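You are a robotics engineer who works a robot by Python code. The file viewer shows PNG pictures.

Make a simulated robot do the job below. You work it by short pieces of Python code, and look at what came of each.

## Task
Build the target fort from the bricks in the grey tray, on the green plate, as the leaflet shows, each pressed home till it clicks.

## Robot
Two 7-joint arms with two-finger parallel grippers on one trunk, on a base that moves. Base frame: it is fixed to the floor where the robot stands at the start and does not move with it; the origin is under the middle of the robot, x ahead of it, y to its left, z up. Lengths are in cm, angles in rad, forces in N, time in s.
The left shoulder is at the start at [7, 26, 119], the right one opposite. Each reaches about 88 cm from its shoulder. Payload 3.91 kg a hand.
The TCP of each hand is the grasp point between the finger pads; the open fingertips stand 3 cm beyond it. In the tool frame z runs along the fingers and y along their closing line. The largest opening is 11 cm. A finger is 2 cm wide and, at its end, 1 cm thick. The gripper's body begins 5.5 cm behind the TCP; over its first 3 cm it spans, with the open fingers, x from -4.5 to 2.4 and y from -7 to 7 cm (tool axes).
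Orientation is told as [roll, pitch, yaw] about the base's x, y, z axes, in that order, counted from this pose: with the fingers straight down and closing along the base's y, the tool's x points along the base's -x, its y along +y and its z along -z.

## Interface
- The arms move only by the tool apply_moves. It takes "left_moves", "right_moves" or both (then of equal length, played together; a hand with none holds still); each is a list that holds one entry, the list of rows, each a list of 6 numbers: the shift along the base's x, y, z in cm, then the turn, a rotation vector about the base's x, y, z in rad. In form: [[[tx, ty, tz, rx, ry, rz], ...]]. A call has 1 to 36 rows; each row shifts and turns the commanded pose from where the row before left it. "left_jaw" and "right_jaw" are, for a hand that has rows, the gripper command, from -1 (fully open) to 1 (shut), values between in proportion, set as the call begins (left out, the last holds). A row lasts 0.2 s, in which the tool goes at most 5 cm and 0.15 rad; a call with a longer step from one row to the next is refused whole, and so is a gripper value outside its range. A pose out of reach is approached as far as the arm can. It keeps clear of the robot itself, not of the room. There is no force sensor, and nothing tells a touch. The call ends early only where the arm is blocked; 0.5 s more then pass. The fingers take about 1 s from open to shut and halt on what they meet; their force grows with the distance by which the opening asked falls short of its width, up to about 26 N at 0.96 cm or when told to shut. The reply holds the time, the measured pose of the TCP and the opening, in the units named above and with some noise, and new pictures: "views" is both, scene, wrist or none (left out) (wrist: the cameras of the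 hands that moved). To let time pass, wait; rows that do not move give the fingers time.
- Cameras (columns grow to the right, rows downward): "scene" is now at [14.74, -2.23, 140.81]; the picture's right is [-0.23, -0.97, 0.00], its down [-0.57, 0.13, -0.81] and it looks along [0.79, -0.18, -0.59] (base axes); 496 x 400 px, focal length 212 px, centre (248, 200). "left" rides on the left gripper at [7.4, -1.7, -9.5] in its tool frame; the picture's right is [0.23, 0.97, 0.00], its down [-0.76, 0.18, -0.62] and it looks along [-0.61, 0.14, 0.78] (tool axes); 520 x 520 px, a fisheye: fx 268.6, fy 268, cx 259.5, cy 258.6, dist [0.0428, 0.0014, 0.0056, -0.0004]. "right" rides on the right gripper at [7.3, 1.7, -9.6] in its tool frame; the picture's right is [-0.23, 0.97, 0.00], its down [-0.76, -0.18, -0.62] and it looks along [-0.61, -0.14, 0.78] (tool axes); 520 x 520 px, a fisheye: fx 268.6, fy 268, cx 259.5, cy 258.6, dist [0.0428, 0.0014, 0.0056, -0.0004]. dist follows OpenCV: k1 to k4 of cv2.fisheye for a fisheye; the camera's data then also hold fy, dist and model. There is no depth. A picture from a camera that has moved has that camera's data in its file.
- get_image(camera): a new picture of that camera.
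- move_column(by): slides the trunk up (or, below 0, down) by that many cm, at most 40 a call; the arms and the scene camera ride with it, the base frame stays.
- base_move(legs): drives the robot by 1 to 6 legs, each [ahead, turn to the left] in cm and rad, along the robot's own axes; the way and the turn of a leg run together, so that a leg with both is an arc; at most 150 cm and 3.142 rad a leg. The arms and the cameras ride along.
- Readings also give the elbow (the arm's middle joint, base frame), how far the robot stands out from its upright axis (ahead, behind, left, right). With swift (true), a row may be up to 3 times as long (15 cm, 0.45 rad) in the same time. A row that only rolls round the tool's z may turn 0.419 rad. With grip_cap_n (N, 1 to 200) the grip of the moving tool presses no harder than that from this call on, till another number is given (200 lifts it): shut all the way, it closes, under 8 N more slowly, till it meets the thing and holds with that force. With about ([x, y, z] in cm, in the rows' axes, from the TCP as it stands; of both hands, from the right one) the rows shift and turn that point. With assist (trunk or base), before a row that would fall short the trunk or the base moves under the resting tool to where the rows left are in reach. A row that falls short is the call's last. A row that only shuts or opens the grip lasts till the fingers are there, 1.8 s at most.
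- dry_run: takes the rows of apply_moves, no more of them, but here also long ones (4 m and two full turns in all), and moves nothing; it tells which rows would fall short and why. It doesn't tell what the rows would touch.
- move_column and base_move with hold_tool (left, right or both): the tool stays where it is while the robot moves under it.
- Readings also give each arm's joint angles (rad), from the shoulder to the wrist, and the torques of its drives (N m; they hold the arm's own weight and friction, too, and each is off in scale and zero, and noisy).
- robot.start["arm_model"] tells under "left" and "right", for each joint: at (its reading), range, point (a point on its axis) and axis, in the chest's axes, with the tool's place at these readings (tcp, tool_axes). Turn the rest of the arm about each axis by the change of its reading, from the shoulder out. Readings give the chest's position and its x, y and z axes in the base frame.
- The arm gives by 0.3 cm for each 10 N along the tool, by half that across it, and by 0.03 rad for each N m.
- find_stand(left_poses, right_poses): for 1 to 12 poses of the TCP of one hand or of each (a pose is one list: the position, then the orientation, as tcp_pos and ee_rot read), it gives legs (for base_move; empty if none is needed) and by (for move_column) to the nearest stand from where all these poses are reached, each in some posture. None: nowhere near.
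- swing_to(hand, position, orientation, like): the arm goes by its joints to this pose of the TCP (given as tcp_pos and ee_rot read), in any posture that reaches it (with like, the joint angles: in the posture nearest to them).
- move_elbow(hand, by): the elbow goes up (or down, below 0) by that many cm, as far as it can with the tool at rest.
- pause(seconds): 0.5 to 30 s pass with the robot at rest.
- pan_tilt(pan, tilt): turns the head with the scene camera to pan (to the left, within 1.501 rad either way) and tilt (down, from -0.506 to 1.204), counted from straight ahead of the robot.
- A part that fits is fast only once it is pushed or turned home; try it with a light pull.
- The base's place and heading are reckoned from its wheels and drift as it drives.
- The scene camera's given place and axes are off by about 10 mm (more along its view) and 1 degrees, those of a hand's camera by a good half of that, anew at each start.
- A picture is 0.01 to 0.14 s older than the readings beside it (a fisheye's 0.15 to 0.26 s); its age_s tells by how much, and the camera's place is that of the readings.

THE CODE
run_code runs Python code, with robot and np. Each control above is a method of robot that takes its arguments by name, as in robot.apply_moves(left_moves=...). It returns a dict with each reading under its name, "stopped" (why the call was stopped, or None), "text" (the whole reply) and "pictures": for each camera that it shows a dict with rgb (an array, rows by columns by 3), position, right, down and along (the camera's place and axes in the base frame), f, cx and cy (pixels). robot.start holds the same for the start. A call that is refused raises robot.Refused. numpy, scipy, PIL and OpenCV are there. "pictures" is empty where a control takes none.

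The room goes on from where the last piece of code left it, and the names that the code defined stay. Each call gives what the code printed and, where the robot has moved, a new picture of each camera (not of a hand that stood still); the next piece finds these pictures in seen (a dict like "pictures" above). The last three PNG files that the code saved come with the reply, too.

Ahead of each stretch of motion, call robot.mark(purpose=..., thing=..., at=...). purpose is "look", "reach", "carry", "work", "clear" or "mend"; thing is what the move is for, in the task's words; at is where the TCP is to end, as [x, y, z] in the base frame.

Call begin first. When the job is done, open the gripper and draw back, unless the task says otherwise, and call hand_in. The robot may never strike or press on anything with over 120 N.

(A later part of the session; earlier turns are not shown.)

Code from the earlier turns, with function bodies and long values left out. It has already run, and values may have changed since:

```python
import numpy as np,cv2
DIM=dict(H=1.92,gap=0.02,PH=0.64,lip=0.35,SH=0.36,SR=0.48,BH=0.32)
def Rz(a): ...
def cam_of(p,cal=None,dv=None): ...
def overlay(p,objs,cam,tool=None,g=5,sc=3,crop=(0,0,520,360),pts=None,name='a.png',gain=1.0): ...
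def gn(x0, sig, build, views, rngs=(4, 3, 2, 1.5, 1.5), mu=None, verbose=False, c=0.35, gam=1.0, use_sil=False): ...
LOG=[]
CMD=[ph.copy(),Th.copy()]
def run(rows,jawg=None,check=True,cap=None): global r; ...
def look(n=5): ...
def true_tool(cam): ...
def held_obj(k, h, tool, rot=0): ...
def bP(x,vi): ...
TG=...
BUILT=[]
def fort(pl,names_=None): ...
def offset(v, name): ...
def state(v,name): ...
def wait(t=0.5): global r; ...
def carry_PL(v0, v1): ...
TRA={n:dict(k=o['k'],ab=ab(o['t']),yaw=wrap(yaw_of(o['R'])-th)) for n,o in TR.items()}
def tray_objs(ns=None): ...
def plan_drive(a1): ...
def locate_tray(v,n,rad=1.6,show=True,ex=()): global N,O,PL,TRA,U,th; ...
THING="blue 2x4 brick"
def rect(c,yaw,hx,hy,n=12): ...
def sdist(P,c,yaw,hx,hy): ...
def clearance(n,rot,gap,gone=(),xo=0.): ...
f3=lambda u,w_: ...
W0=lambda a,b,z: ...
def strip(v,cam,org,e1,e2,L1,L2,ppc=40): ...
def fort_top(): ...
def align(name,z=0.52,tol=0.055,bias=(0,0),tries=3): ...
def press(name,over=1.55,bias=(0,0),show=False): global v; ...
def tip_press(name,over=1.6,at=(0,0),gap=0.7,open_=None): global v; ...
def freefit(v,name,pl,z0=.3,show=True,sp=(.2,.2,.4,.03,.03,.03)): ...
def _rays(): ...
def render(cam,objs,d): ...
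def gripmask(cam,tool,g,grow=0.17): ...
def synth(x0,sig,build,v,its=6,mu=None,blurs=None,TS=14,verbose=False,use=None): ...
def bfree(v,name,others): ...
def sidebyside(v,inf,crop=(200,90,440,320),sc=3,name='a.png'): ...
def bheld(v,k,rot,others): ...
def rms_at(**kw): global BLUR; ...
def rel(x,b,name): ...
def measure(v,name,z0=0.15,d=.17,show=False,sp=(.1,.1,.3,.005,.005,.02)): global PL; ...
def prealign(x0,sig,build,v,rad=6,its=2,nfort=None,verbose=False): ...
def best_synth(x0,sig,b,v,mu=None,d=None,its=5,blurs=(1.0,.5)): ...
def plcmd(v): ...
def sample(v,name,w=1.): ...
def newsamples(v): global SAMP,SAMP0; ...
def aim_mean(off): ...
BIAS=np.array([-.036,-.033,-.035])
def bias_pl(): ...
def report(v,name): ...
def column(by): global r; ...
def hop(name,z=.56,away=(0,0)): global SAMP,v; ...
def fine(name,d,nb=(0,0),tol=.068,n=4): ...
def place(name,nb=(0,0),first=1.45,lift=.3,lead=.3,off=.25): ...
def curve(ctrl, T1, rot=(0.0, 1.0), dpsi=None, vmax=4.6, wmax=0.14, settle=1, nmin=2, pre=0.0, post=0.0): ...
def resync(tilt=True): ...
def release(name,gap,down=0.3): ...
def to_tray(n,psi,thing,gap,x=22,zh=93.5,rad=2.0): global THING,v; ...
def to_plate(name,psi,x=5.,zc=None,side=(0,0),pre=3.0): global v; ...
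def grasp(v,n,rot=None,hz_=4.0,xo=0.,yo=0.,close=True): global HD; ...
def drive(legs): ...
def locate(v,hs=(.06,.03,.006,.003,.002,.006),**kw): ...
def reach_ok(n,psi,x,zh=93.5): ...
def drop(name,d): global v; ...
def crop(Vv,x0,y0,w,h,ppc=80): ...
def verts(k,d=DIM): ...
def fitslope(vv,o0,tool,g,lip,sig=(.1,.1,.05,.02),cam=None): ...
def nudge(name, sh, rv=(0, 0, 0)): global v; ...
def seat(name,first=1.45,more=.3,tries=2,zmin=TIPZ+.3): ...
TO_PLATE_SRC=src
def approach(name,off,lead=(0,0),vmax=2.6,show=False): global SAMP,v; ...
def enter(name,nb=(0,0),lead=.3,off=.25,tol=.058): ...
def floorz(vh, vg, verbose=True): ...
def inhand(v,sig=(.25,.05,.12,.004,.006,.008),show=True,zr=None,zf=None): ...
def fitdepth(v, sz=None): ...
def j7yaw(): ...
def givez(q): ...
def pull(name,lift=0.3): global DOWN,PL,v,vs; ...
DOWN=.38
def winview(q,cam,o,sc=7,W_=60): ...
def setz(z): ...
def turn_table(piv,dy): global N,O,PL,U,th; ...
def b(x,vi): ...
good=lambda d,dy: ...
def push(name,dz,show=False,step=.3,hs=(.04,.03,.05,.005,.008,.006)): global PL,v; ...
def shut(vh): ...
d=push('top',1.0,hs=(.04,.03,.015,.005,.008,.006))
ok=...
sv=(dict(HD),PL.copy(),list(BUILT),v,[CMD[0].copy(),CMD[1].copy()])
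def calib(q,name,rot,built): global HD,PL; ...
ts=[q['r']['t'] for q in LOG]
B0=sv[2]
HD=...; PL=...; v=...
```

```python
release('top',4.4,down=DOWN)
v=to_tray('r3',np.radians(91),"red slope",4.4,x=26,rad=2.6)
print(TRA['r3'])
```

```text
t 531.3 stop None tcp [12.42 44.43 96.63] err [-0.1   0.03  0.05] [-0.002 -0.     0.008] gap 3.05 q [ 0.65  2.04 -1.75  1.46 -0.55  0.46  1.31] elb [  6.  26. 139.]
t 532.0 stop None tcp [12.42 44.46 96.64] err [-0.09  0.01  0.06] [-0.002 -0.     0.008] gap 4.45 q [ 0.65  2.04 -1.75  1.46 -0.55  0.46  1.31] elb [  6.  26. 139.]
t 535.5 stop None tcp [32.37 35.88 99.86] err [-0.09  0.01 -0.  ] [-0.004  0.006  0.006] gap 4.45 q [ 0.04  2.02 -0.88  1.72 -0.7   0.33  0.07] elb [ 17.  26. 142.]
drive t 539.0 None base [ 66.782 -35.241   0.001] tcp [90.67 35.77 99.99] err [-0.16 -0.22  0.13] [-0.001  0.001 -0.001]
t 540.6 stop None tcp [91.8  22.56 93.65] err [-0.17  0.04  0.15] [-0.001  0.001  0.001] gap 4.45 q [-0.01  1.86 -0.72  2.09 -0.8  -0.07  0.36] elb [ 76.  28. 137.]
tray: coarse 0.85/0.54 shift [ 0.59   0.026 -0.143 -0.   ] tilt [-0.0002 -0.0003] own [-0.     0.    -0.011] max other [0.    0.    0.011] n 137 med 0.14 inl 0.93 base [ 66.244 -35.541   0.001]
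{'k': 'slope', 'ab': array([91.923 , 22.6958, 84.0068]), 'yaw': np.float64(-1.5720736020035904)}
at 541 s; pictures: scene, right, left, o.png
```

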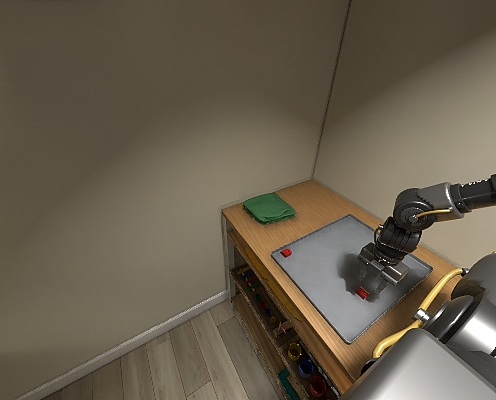

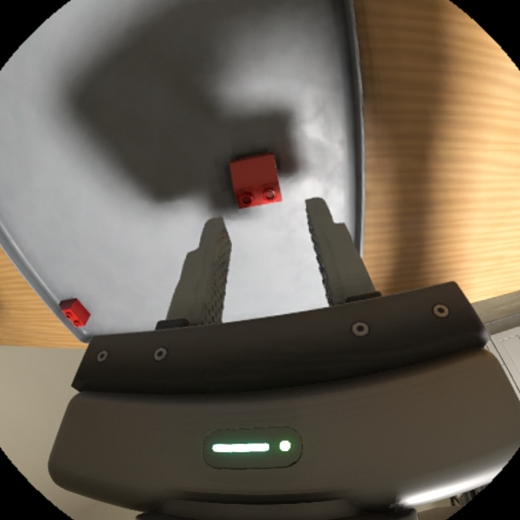

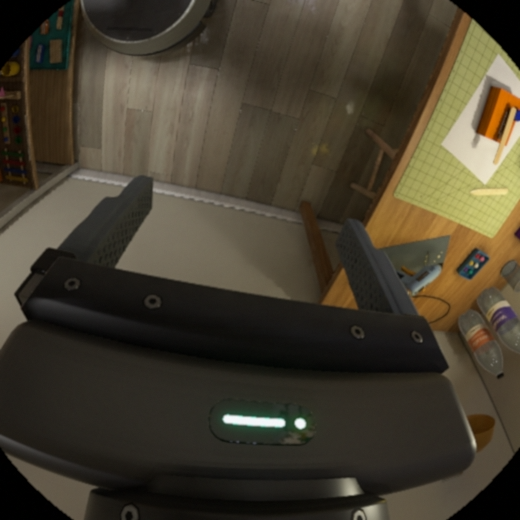

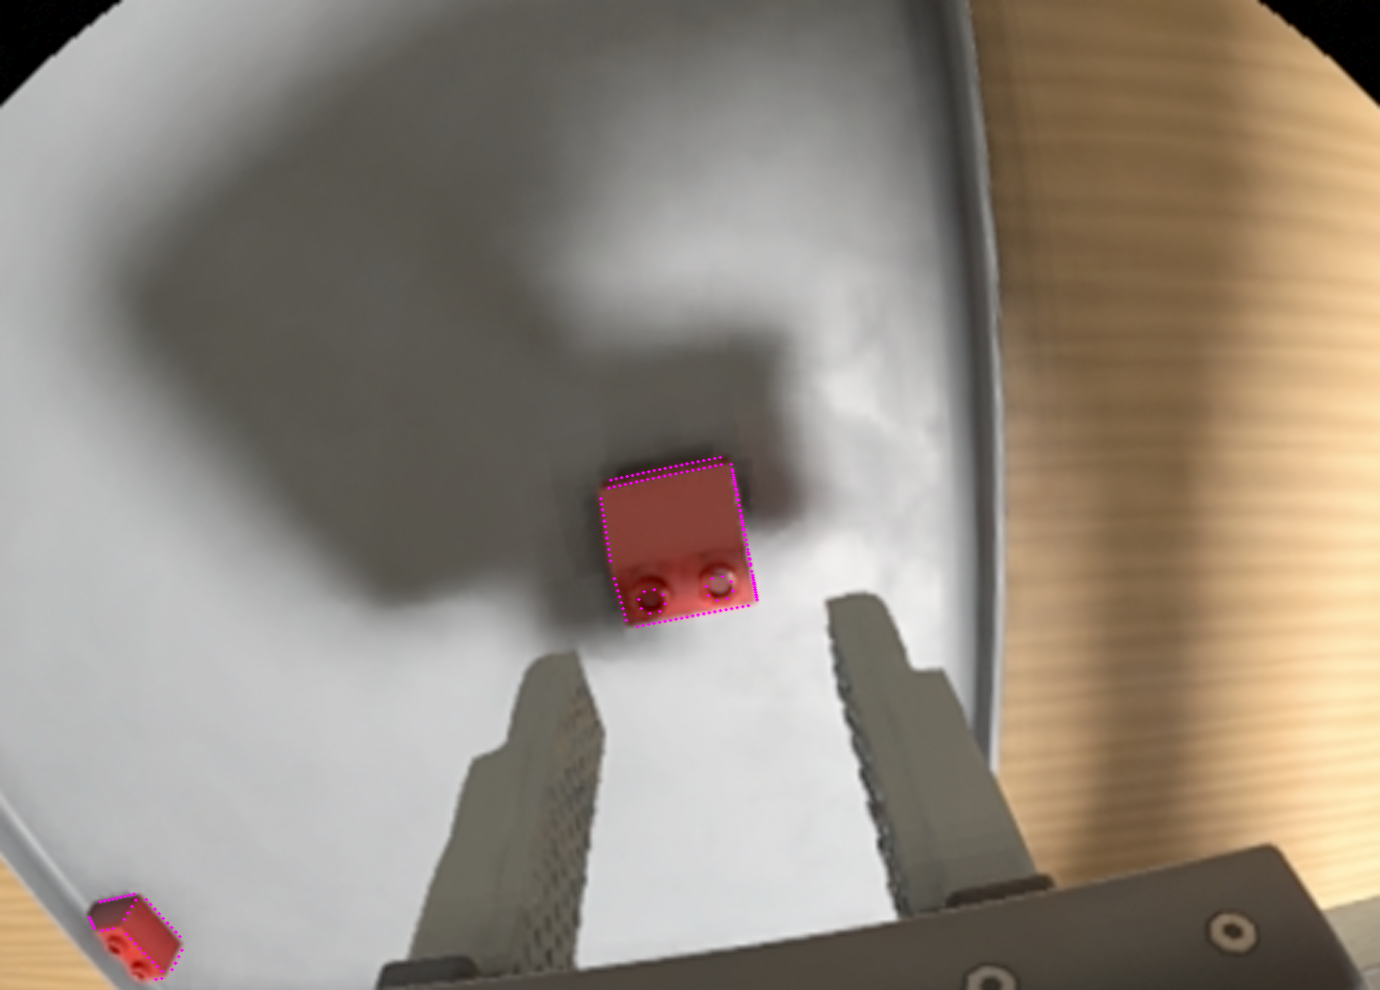

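```python
vh3=v
v=grasp(v,'r3',0,hz_=3.9,xo=0.1)
```

```text
grasp shift [ 0.62 -0.01 -5.62] turn -0.023 rot 2
t 541.7 stop None tcp [91.97 22.73 87.94] err [0.03 0.03 0.06] [-0.     0.004 -0.001] gap 4.45 q [-0.06  1.69 -0.68  1.97 -0.84 -0.14  0.31] elb [ 76.  28. 130.]
t 542.2 stop None tcp [91.97 22.75 87.91] err [0.04 0.02 0.03] [-0.     0.004 -0.001] gap 3.05 q [-0.06  1.69 -0.68  1.97 -0.84 -0.15  0.31] elb [ 75.  28. 130.]
in hand: by readings 3.794 floor None edges [ 0.015 -0.019  3.916  0.    -0.    -0.002] sd z 0.054 n 98 med 0.23 inl 0.84 | render [ 0.053 -0.017  3.82  -0.    -0.012  0.001] rms 0.044 gap 3.05
at 542 s; pictures: scene, right, h.png
```

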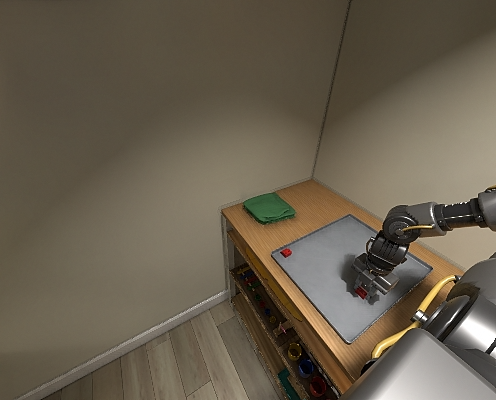

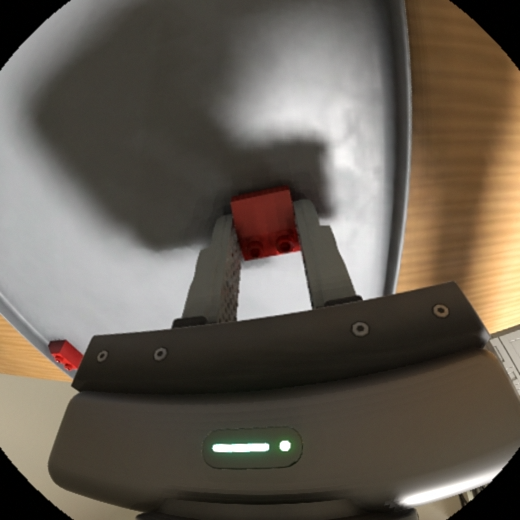

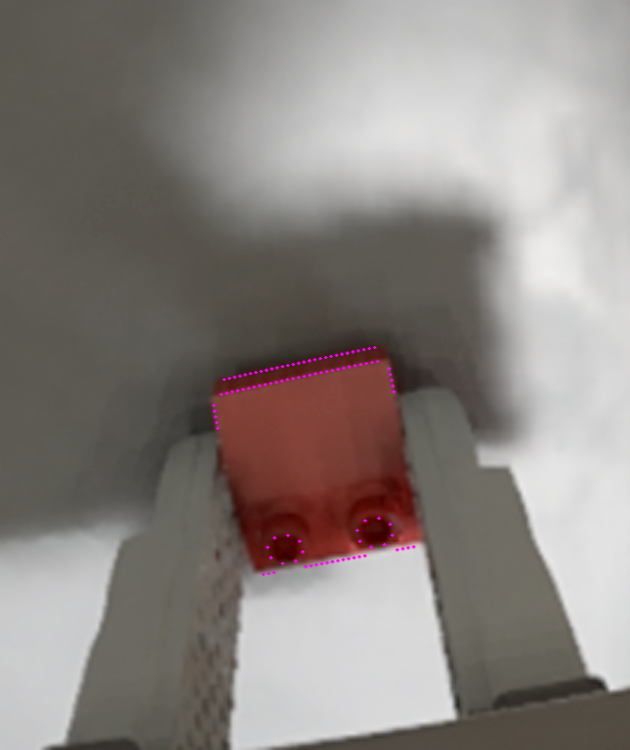

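```python
setz(3.81)
BIAS0=BIAS.copy();BIAS=BIAS0+np.array([-.035,.012,0])
v=to_plate('r2R',0.)
```

```text
t 545.7 stop None tcp [ 70.65  43.83 101.32] err [-0.02 -0.08  0.27] [-0.004  0.001  0.002] gap 3.05 q [ 0.52  2.12 -1.63  1.52 -0.54  0.51  1.35] elb [ 64.  24. 143.]
drive t 549.4 None base [  2.57  -34.414   0.   ] tcp [  7.64  44.28 101.16] err [0.2  0.9  0.11] [0.001 0.002 0.004]
t 549.9 tcp [  7.49  44.21 101.18] err [0.04 0.88 0.13]
coarse [-0.6 -0.1] 0 score 0.80 next 0.59
  locate: plate [12.36 39.48 84.43] -0.094 tilt [-0.004 -0.001] held [ 0.101 -0.006  3.81   0.001 -0.011 -0.004] studs 22 0.47 rms 0.0613 step 0.001
  free fit of the grip [ 0.1   -0.008  3.815  0.002 -0.01  -0.004]
  offset [-0.404  0.221  4.667] yaw 0.0044 tilt [ 0.0132 -0.0025] | cmd-true z -0.18 torq [-2.34, 22.56, 3.47, -3.93, -0.23, -0.1, 0.04]
at 550 s; pictures: scene, right, left, o.png
```

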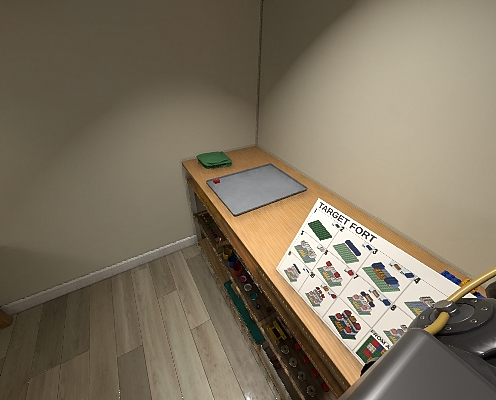

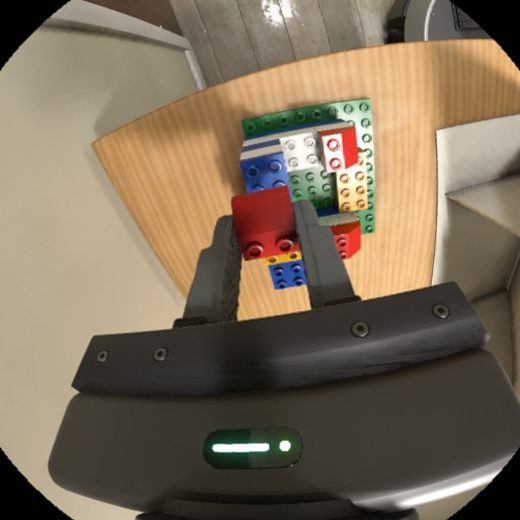

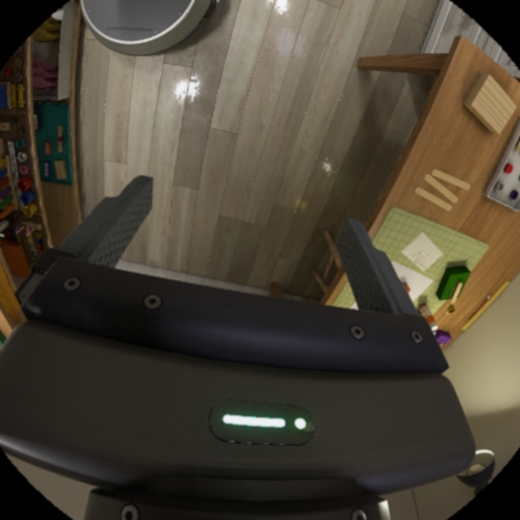

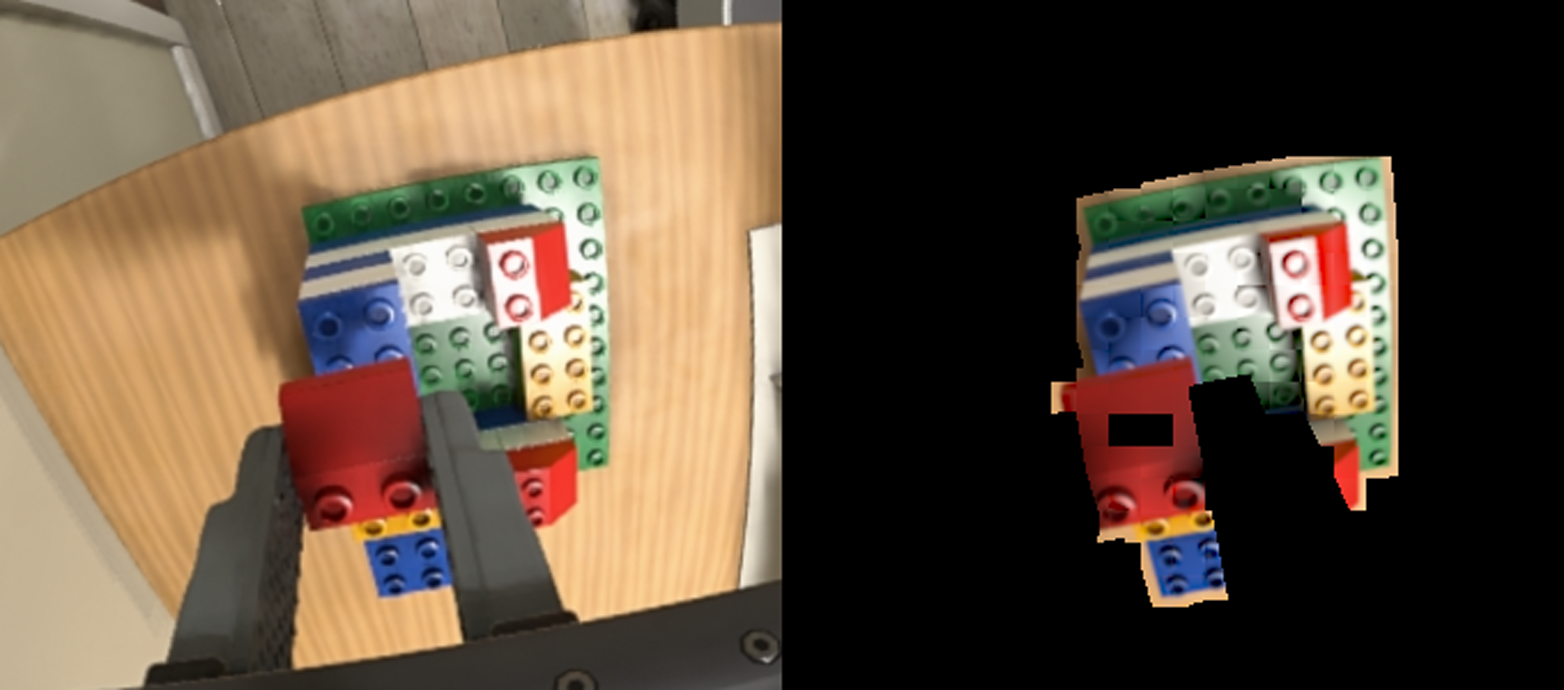

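```python
BIAS=BIAS0+np.array([-.01,.008,0]);HD['h0']=HD['h'].copy()
d,ok=enter('r2R',tol=.052);print(ok)
```

```text
samples [([0.404, -0.221, -4.667], -0.0044)]
t 551.7 stop None tcp [ 7.06 44.02 97.15] err [-0.05 -0.08  0.15] [0.002 0.    0.009] gap 3.05 q [ 0.58  2.05 -1.74  1.49 -0.48  0.47  1.35] elb [  2.  26. 140.]
  locate: plate [12.11 39.47 84.34] -0.094 tilt [-0.004 -0.002] held [ 0.095 -0.001  3.817 -0.    -0.011 -0.003] studs 16 0.22 rms 0.0597 step 0.000
  free fit of the grip [ 0.03  -0.019  3.923  0.001 -0.008 -0.001]
  samples [([0.41, -0.217, -4.66], -0.0041)]
  samples [([0.41, -0.217, -4.66], -0.0041), ([0.485, -0.219, -4.678], -0.0069)]
  >> r2R: off [-0.081 -0.002  0.661] yaw 0.0025 tilt [ 0.015 -0.002] | give 0.13 J2 21.4 | grip z 3.817
t 552.4 stop None tcp [ 6.99 43.9  97.1 ] err [-0.13 -0.01  0.2 ] [ 0.003 -0.002  0.002] gap 3.05 q [ 0.58  2.05 -1.74  1.49 -0.48  0.47  1.36] elb [  1.  26. 140.]
  locate: plate [11.98 39.45 84.37] -0.093 tilt [-0.004 -0.003] held [ 0.094 -0.006  3.817  0.001 -0.011 -0.001] studs 18 0.24 rms 0.0599 step 0.001
  samples [([0.41, -0.217, -4.66], -0.0041), ([0.485, -0.219, -4.678], -0.0069), ([0.459, -0.211, -4.718], 0.0027)]
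  >> r2R: off [ 0.001 -0.008  0.606] yaw -0.0087 tilt [ 0.015 -0.004] | give 0.18 J2 22.4 | grip z 3.817
column t 553.2 None chest 128.0 -> 127.41 [-78.4, 15.6] tcp [ 6.96 43.84 96.89] err [-0.19  0.03  0.62]
  locate: plate [12.16 39.56 84.29] -0.092 tilt [-0.008 -0.005] held [ 0.102 -0.007  3.815  0.001 -0.01   0.   ] studs 14 0.18 rms 0.0614 step 0.001
  >> r2R: off [0.14  0.013 0.432] yaw -0.0115 tilt [ 0.016 -0.009] | give 0.59 J2 17.3 | grip z 3.815
False
at 553 s; pictures: scene, right, left
```

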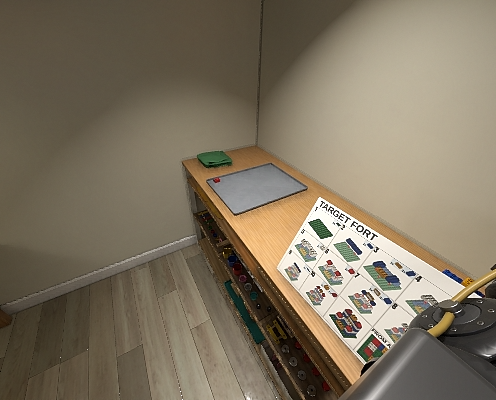

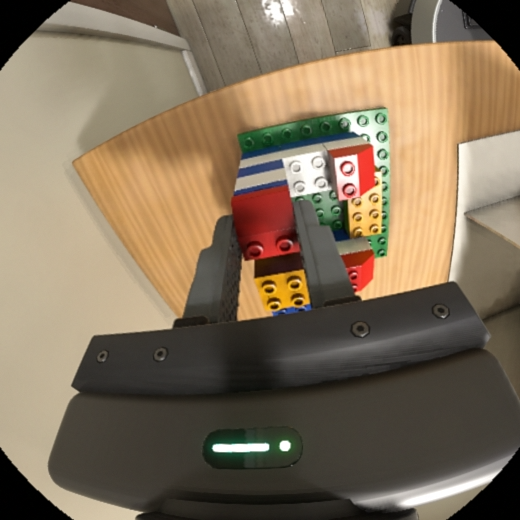

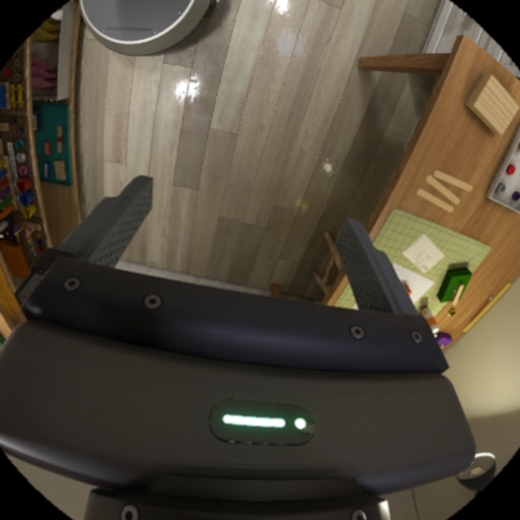

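```python
robot.mark(purpose="mend",thing=THING,at=[float(x) for x in CMD[0]+[0,0,.6]])
setz(3.85);v=locate(v);d=report(v,'r2R')
sh=Rz(PL[3])@np.array([-.07,0,0])
run([[0,0,.6,0,0,0],[float(sh[0]),float(sh[1]),0,0,0,.006]]+[[0.]*6]*2,check=False)
v=locate(look());newsamples(v);sample(v,'r2R');d=report(v,'r2R')
```

```text
locate: plate [12.16 39.56 84.28] -0.092 tilt [-0.008 -0.005] held [ 0.074 -0.012  3.854  0.001 -0.01   0.   ] studs 15 0.18 rms 0.0611 step 0.001
  >> r2R: off [0.112 0.018 0.394] yaw -0.0117 tilt [ 0.016 -0.009] | give 0.59 J2 17.3 | grip z 3.854
t 554.4 stop None tcp [ 7.02 44.01 96.94] err [-0.11 -0.11  0.07] [ 0.002 -0.001  0.005] gap 3.05 q [ 0.57  2.06 -1.72  1.5  -0.49  0.47  1.35] elb [  1.  26. 140.]
  locate: plate [12.38 39.54 84.39] -0.093 tilt [-0.004 -0.005] held [ 0.069 -0.011  3.856  0.001 -0.011  0.001] studs 16 0.18 rms 0.0602 step 0.001
  samples [([0.038, -0.04, -0.472], 0.0022)]
  >> r2R: off [0.008 0.014 0.507] yaw -0.0022 tilt [ 0.016 -0.005] | give 0.12 J2 21.6 | grip z 3.856
at 554 s; pictures: scene
```

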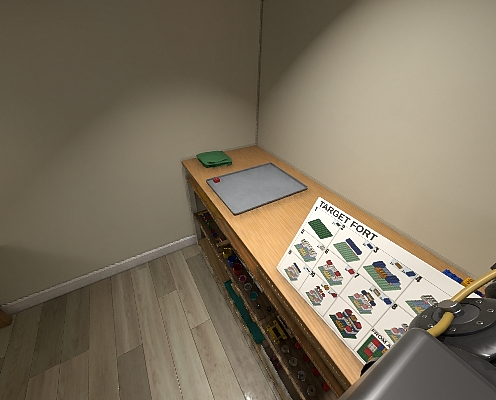

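```python
d,ok=drop('r2R',d);print(ok)
```

```text
column t 555.1 None chest 127.43 -> 126.77 [-77.8, 16.2] tcp [ 6.95 43.93 96.79] err [-0.22 -0.08  0.46]
  locate: plate [12.14 39.46 84.4 ] -0.091 tilt [-0.003 -0.002] held [ 0.074 -0.011  3.854  0.001 -0.01   0.001] studs 14 0.18 rms 0.0608 step 0.000
  >> r2R: off [ 0.009 -0.026  0.261] yaw -0.0037 tilt [ 0.014 -0.007] | give 0.46 J2 19.8 | grip z 3.854
True
at 555 s; pictures: scene, left
```

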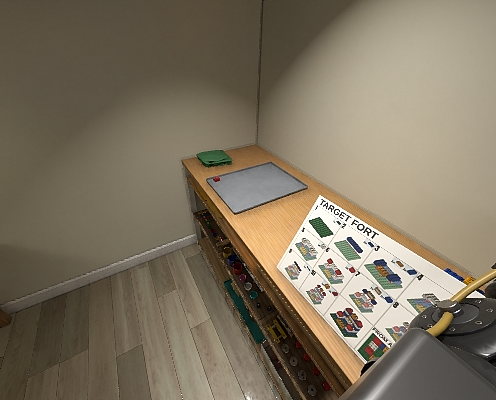

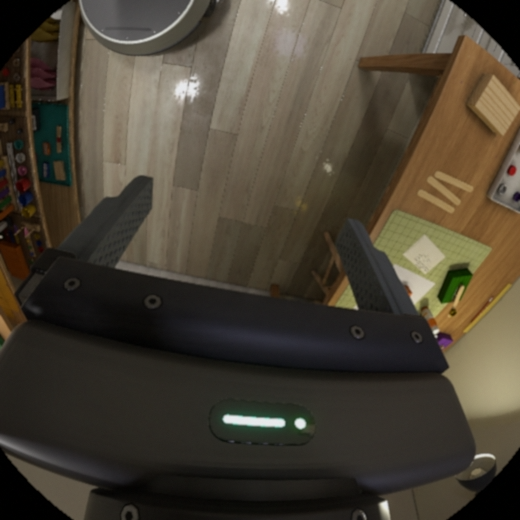

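```python
d=push('r2R',.95,hs=(.04,.03,.015,.005,.008,.006));ok=d[2]<.12;print(ok)
if ok: ok=pull('r2R');print(ok)
print(TRA['r1'],np.degrees(TRA['r1']['yaw']),clearance('r1',0,4.4),[(x,reach_ok('r1',np.radians(4),x)) for x in (28,32)])
```

```text
t 556.4 stop None tcp [ 7.08 43.8  96.63] err [-0.18  0.1   1.25] [-0.001 -0.007  0.004] gap 3.05 q [ 0.57  2.05 -1.73  1.49 -0.48  0.47  1.35] elb [  2.  26. 139.]
  locate: plate [12.22 39.6  84.41] -0.093 tilt [-0.004 -0.002] held [ 0.072 -0.016  3.855  0.002 -0.009  0.004] studs 14 0.23 rms 0.0595 step 0.001
  hand sank 0.288
  >> r2R: off [ 0.006 -0.013 -0.028] yaw -0.0063 tilt [ 0.014 -0.011] | give 1.20 J2 13.4 | grip z 3.855
True
t 557.5 stop None tcp [ 7.04 44.02 96.92] err [-0.09 -0.1   0.2 ] [-0.     0.002  0.005] gap 3.05 q [ 0.56  2.07 -1.71  1.5  -0.5   0.47  1.35] elb [  1.  26. 140.]
  locate: plate [12.2  39.54 84.79] -0.092 tilt [-0.001 -0.008] held [ 0.068 -0.018  3.857  0.004 -0.009  0.006] studs 16 0.28 rms 0.0598 step 0.001
  >> r2R: off [ 0.002 -0.011 -0.029] yaw -0.0089 tilt [ 0.015 -0.01 ] | give 0.19 J2 22.7 | grip z 3.857
  pull: hand rose 0.33, piece over its seat -0.029 (free give 0.15)
True
{'k': 'slope', 'ab': array([118.0487,  11.9133,  84.1176]), 'yaw': np.float64(0.06699495857083404)} 3.838528374762592 (1.04, 'rim') [(28, 'every row is in reach'), (32, 'every row is in reach')]
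at 558 s; pictures: scene
```

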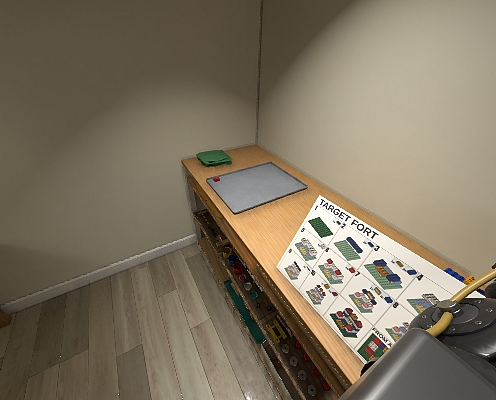

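```python
release('r2R',4.4,down=DOWN)
BIAS=BIAS0+np.array([-.012,.008,0])
v=to_tray('r1',np.radians(4),"red slope",4.4,x=32,rad=2.6)
print(TRA['r1'])
```

```text
t 558.1 stop None tcp [ 7.09 44.01 96.54] err [-0.05 -0.07  0.18] [ 0.002 -0.002  0.005] gap 3.05 q [ 0.57  2.06 -1.72  1.5  -0.49  0.47  1.35] elb [  1.  26. 139.]
t 558.9 stop None tcp [ 7.1  44.03 96.52] err [-0.03 -0.08  0.16] [ 0.001 -0.003  0.006] gap 4.46 q [ 0.57  2.06 -1.72  1.5  -0.49  0.48  1.35] elb [  2.  26. 139.]
column t 559.9 None chest 126.7 -> 128.97 [-80.0, 14.0] tcp [ 7.09 44.07 98.62] err [ 0.01 -0.04  0.06]
t 561.5 stop None tcp [26.48 35.93 99.97] err [-0.15  0.03  0.11] [ 0.003  0.005 -0.   ] gap 4.46 q [ 0.33  1.92 -0.97  1.7  -0.92  0.26  1.49] elb [  9.  28. 139.]
drive t 566.1 None base [ 84.867 -34.895   0.004] tcp [108.66  36.08  99.83] err [-0.05 -0.78 -0.03] [ 0.002  0.004 -0.008]
t 569.1 stop None tcp [118.19  12.02  93.68] err [ 0.17 -0.01  0.18] [ 0.002  0.004 -0.004] gap 4.46 q [ 1.01  1.38 -1.28  2.17 -1.41 -0.23  2.27] elb [101.  28. 124.]
tray: coarse 0.87/0.49 shift [-0.041 -1.152 -0.058 -0.002] tilt [0.0003 0.0016] own [-0.     0.    -0.039] max other [0.    0.    0.039] n 164 med 0.18 inl 0.89 base [ 85.468 -35.766   0.006]
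{'k': 'slope', 'ab': array([118.0487,  11.9127,  84.0918]), 'yaw': np.float64(0.02792665537393413)}
at 569 s; pictures: scene, right, left, o.png
```

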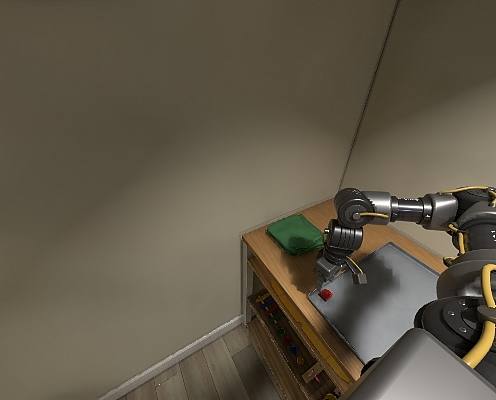

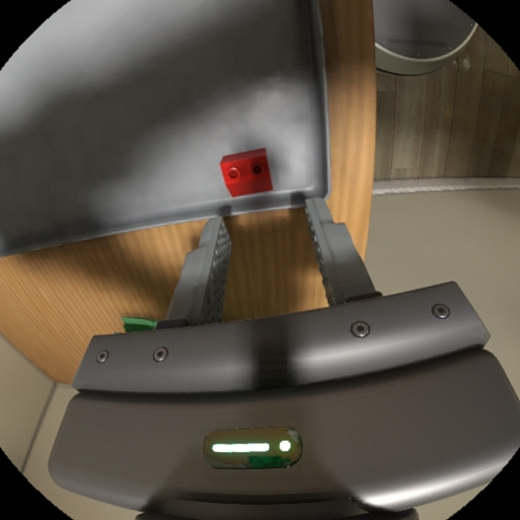

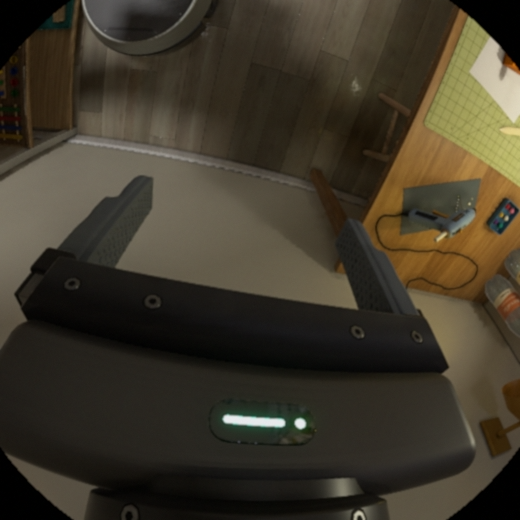

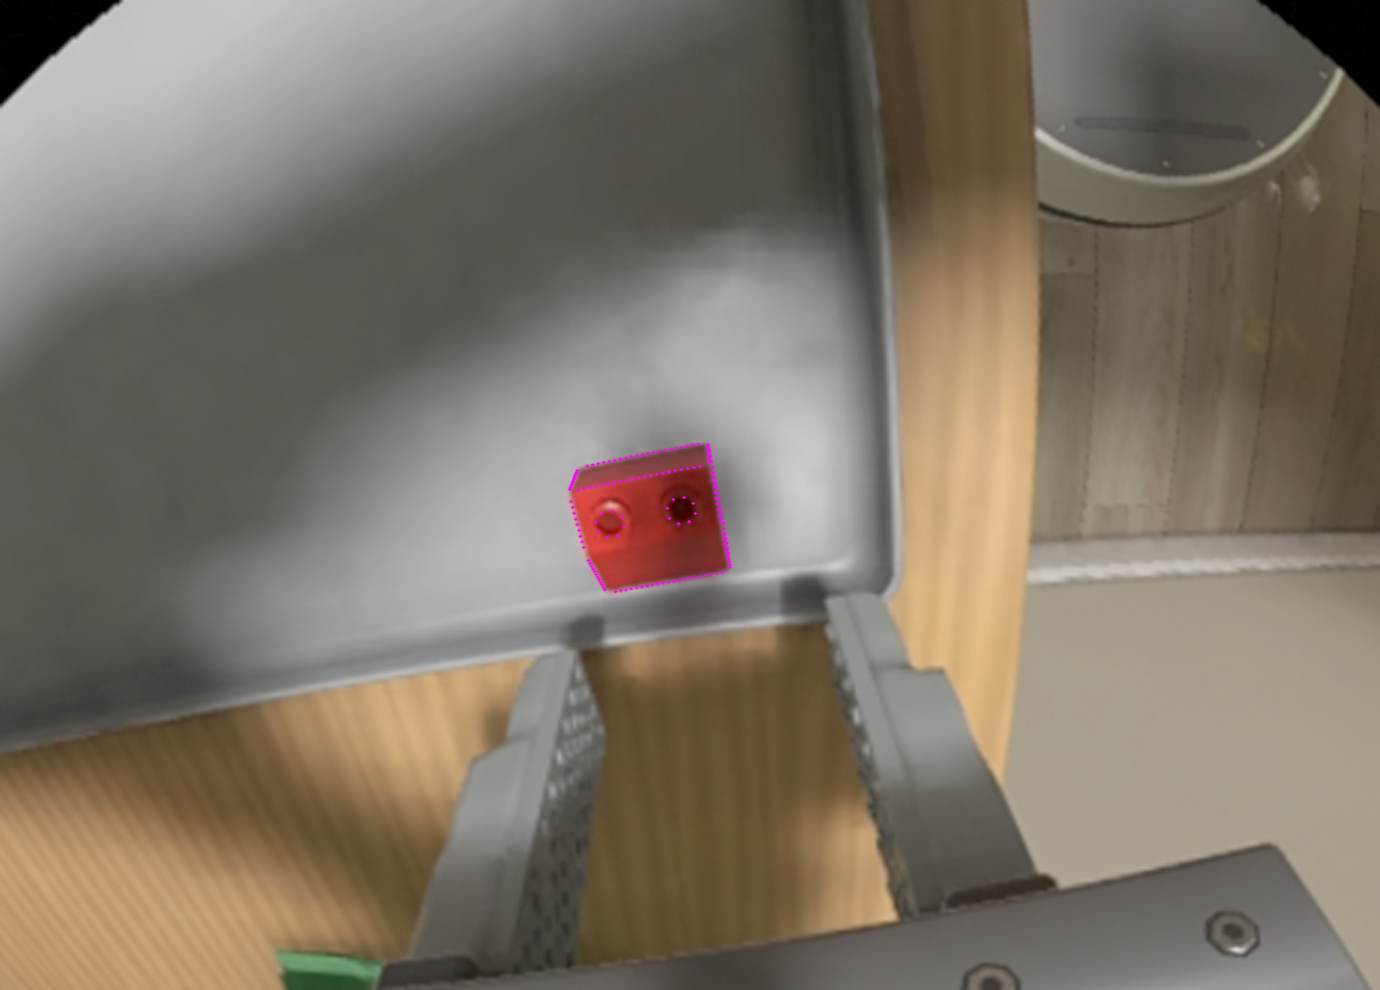

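```python
v=grasp(v,'r1',0,hz_=3.85,xo=0.0)
```

```text
grasp shift [-0.2  -1.37 -5.54] turn -0.042 rot 0
t 570.5 stop None tcp [117.79  12.06  88.05] err [ 0.04 -0.06  0.09] [ 0.002  0.005 -0.003] gap 4.46 q [ 0.87  1.36 -1.33  2.06 -1.23 -0.32  2.17] elb [101.  27. 123.]
t 571.9 stop None tcp [117.79  12.03  88.03] err [ 0.02 -0.03  0.07] [ 0.003  0.005 -0.008] gap 3.03 q [ 0.87  1.36 -1.33  2.06 -1.23 -0.32  2.18] elb [101.  27. 123.]
in hand: by readings 3.75 floor None edges [ 0.022 -0.005  3.846 -0.    -0.005 -0.002] sd z 0.048 n 138 med 0.17 inl 0.93 | render [ 0.065  0.009  3.761  0.001 -0.014 -0.005] rms 0.067 gap 3.03
at 572 s; pictures: scene, right, h.png
```

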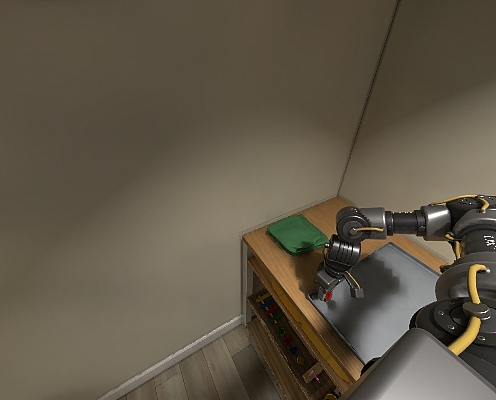

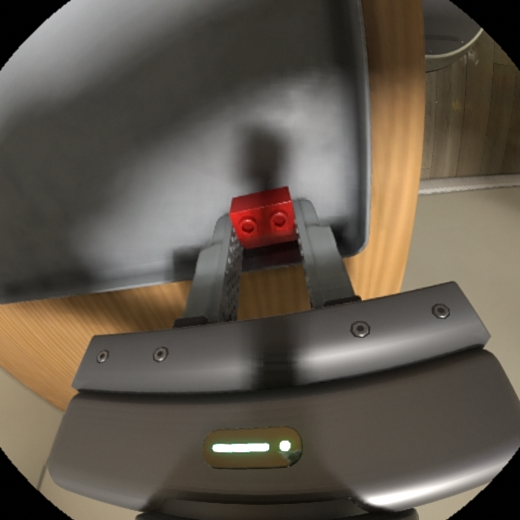

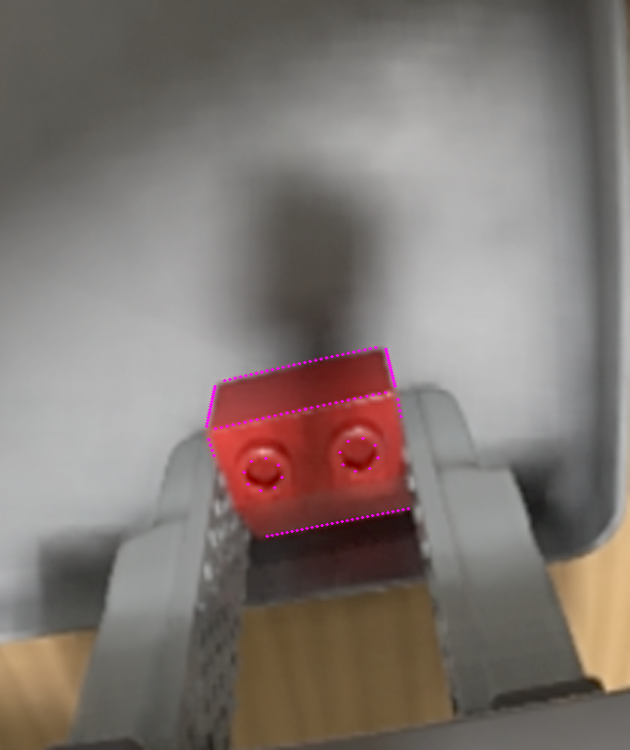

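```python
v=to_plate('r2L',0.)
```

```text
Traceback (most recent call last):
  File "code192", line 1, in <module>
    v=to_plate('r2L',0.)
  File "code30", line 21, in run
    if not dr.startswith('every'): raise RuntimeError(dr)
                                   ^^^^^^^^^^^^^^^^^^^^^^
RuntimeError: right hand would fall short: row 4 (row 4: joint 5 at its end (1 is at the shoulder); short by 0.4 cm and 0.0 rad; another posture of the arm reaches the last pose; with assist the robot looks for a place from which the rows are in reach)
at 572 s; pictures: scene
```

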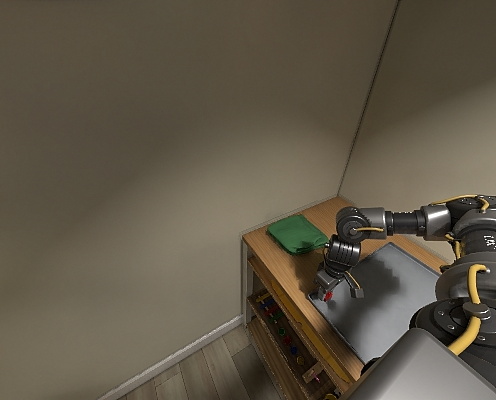

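```python
src=TO_PLATE_SRC.replace("c1=np.r_[CMD[0][:2],max(Pc[2],CMD[0][2]+7)]","c1=np.r_[CMD[0][:2],CMD[0][2]+4.5];c2=np.r_[.5*(CMD[0][:2]+Pc[:2]),Pc[2]-2]").replace("curve([c1,c1,Pc]","curve([c1,c2,Pc]");exec(src)
v=to_plate('r2L',0.,pre=2.5)
```

```text
t 574.9 stop None tcp [ 90.52  44.53 101.29] err [ 0.15 -0.13  0.29] [-0.006 -0.005  0.005] gap 3.03 q [ 0.86  2.08 -1.64  1.42 -0.89  0.42  1.13] elb [ 81.  25. 139.]
drive t 579.0 None base [ 11.05  -36.026  -0.002] tcp [ 15.91  44.14 101.21] err [0.43 0.27 0.21] [ 0.001 -0.     0.01 ]
t 579.5 tcp [ 15.86  44.14 101.21] err [0.39 0.24 0.21]
coarse [-0.5  0.9] 0 score 0.77 next 0.54
  locate: plate [12.24 38.62 84.4 ] -0.09 tilt [-0.005 -0.001] held [ 0.056 -0.002  3.762  0.001 -0.012 -0.002] studs 33 0.71 rms 0.0596 step 0.001
  free fit of the grip [ 0.01  -0.012  3.848  0.002 -0.013 -0.003]
  offset [0.721 0.203 4.722] yaw 0.0058 tilt [ 0.0119 -0.0055] | cmd-true z 0.01 torq [-2.76, 17.91, 5.15, -2.74, -0.1, -0.11, 0.04]
at 580 s; pictures: scene, right, left, o.png
```

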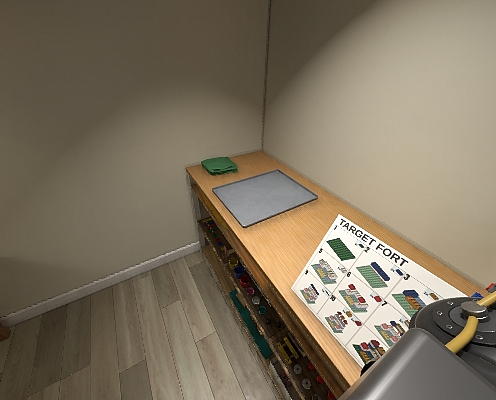

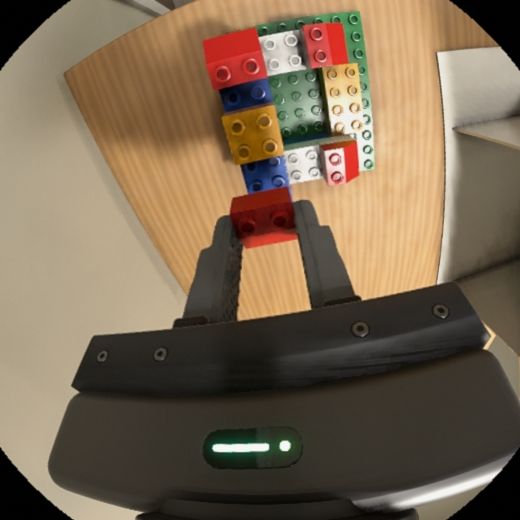

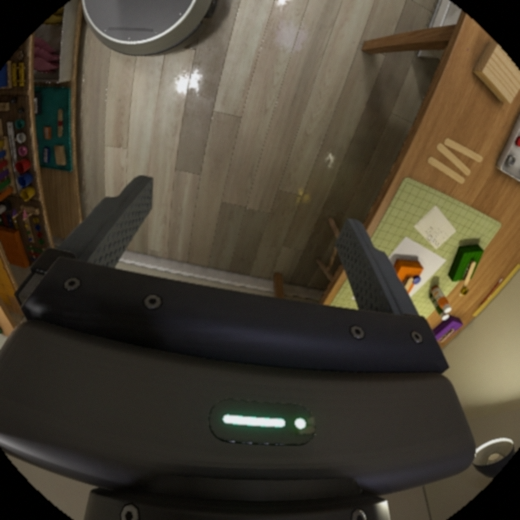

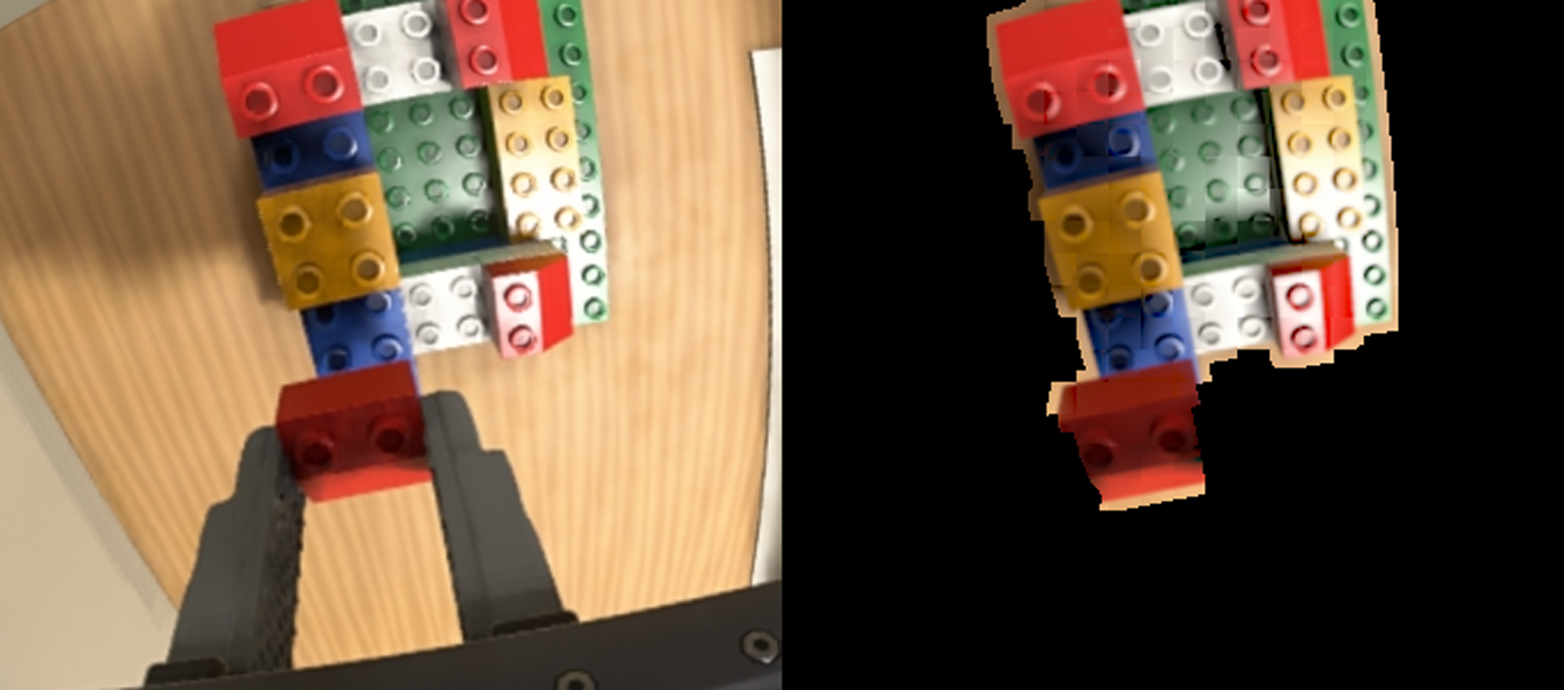

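```python
setz(3.785);v=locate(v)
d,ok=enter('r2L',tol=.052);print(ok)
```

```text
locate: plate [12.24 38.62 84.4 ] -0.09 tilt [-0.005 -0.001] held [ 0.043 -0.004  3.788  0.001 -0.012 -0.003] studs 31 0.62 rms 0.0595 step 0.001
  samples [([-0.707, -0.205, -4.697], -0.0062)]
t 580.7 stop None tcp [16.57 43.98 97.04] err [-0.08  0.   -0.09] [ 0.001 -0.002  0.008] gap 3.03 q [ 0.92  2.01 -1.75  1.38 -0.83  0.4   1.17] elb [  7.  26. 137.]
  locate: plate [12.12 38.66 84.38] -0.089 tilt [-0.004 -0.001] held [ 0.046  0.012  3.785 -0.    -0.014 -0.003] studs 26 0.37 rms 0.0586 step 0.001
  free fit of the grip [ 0.032  0.006  3.804 -0.    -0.016 -0.001]
  samples [([-0.711, -0.189, -4.699], -0.0068)]
  samples [([-0.711, -0.189, -4.699], -0.0068), ([-0.679, -0.228, -4.615], -0.004)]
  >> r2L: off [-0.029  0.022  0.569] yaw -0.0022 tilt [ 0.014 -0.002] | give -0.10 J2 17.0 | grip z 3.785
column t 581.5 None chest 128.98 -> 128.32 [-79.3, 14.7] tcp [16.49 44.06 96.92] err [-0.1  -0.11  0.39]
  locate: plate [12.08 38.75 84.47] -0.092 tilt [-0.008 -0.   ] held [ 0.046  0.011  3.786 -0.    -0.014 -0.004] studs 25 0.38 rms 0.0588 step 0.001
  >> r2L: off [-0.034  0.012  0.539] yaw -0.0010 tilt [ 0.012 -0.006] | give 0.47 J2 12.1 | grip z 3.786
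False
at 582 s; pictures: scene, right, left
```

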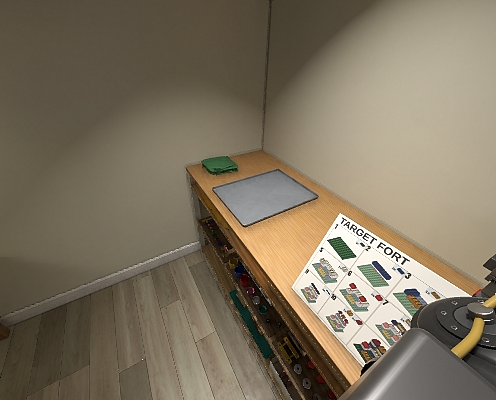

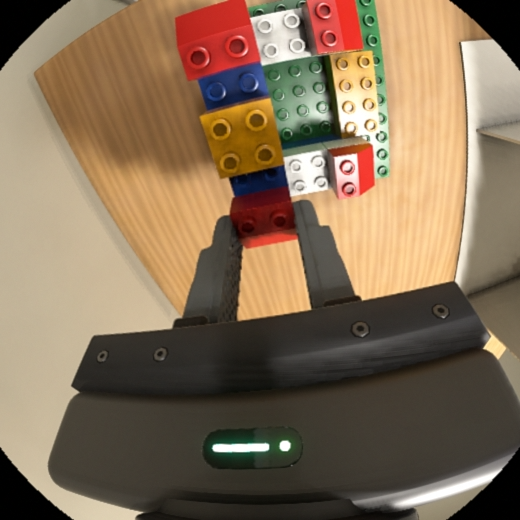

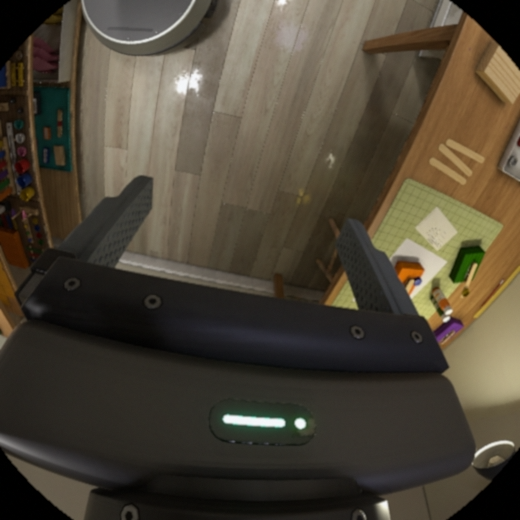

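```python
overlay(v,v['objs'],v['cam'],v['tool'],v['g']+.1,5,(165,0,405,260),name='a.png',gain=1.5)
def fortfit(q,skip=(),edges=False):
    def b(x,vi):
        cam=cam_of(q,dv=np.r_[0,0,0,x[4:6],0]);tool=true_tool(cam);objs=fort(x[:4]);objs.append(held_obj(HD['k'],HD['h'],tool,HD['rot']))
        return cam,objs,[i for i in range(len(objs)-1) if i not in skip],DIM,tool,q['g']+.1
    x0=q['xs'][:6].copy();sg=[1,1,.3,.05,.007,.007]
    if edges: x,inf=gn(x0,sg,b,[q],rngs=(2,1.5,1.5))
    else:
        n=len(BUILT)+1;x,inf=synth(x0,sg,b,q,its=4,use=lambda om,dm:~np.isin(om,list(skip)+[n]))
    cam,objs,_,_,tool,g=b(x,0);return (Rz(x[3]).T@(tool[0]-x[:3])-TG['r2L']['t']).round(3),x[4:6].round(4)
n=len(BUILT)
print(BUILT[-3:])
for q in LOG[-2:]:
    print('all',fortfit(q),'no top two',fortfit(q,(n-1,n)),'only high',fortfit(q,tuple(range(0,n-2))),'edges',fortfit(q,edges=True))
```

```text
['roof', 'top', 'r2R']
all (array([-0.121,  0.053,  4.319]), array([-0.0039, -0.0007])) no top two (array([-0.112,  0.047,  4.314]), array([-0.0039, -0.0015])) only high (array([-0.107,  0.067,  4.366]), array([ 0.0061, -0.0007])) edges (array([-0.124,  0.045,  4.277]), array([-0.0036,  0.0006]))
all (array([-0.134,  0.025,  4.289]), array([-0.0077, -0.0003])) no top two (array([-0.125,  0.017,  4.289]), array([-0.0079, -0.0012])) only high (array([-0.122,  0.037,  4.332]), array([0.0017, 0.0002])) edges (array([-0.134,  0.013,  4.253]), array([-0.0074,  0.0009]))
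at 582 s; pictures: a.png
```

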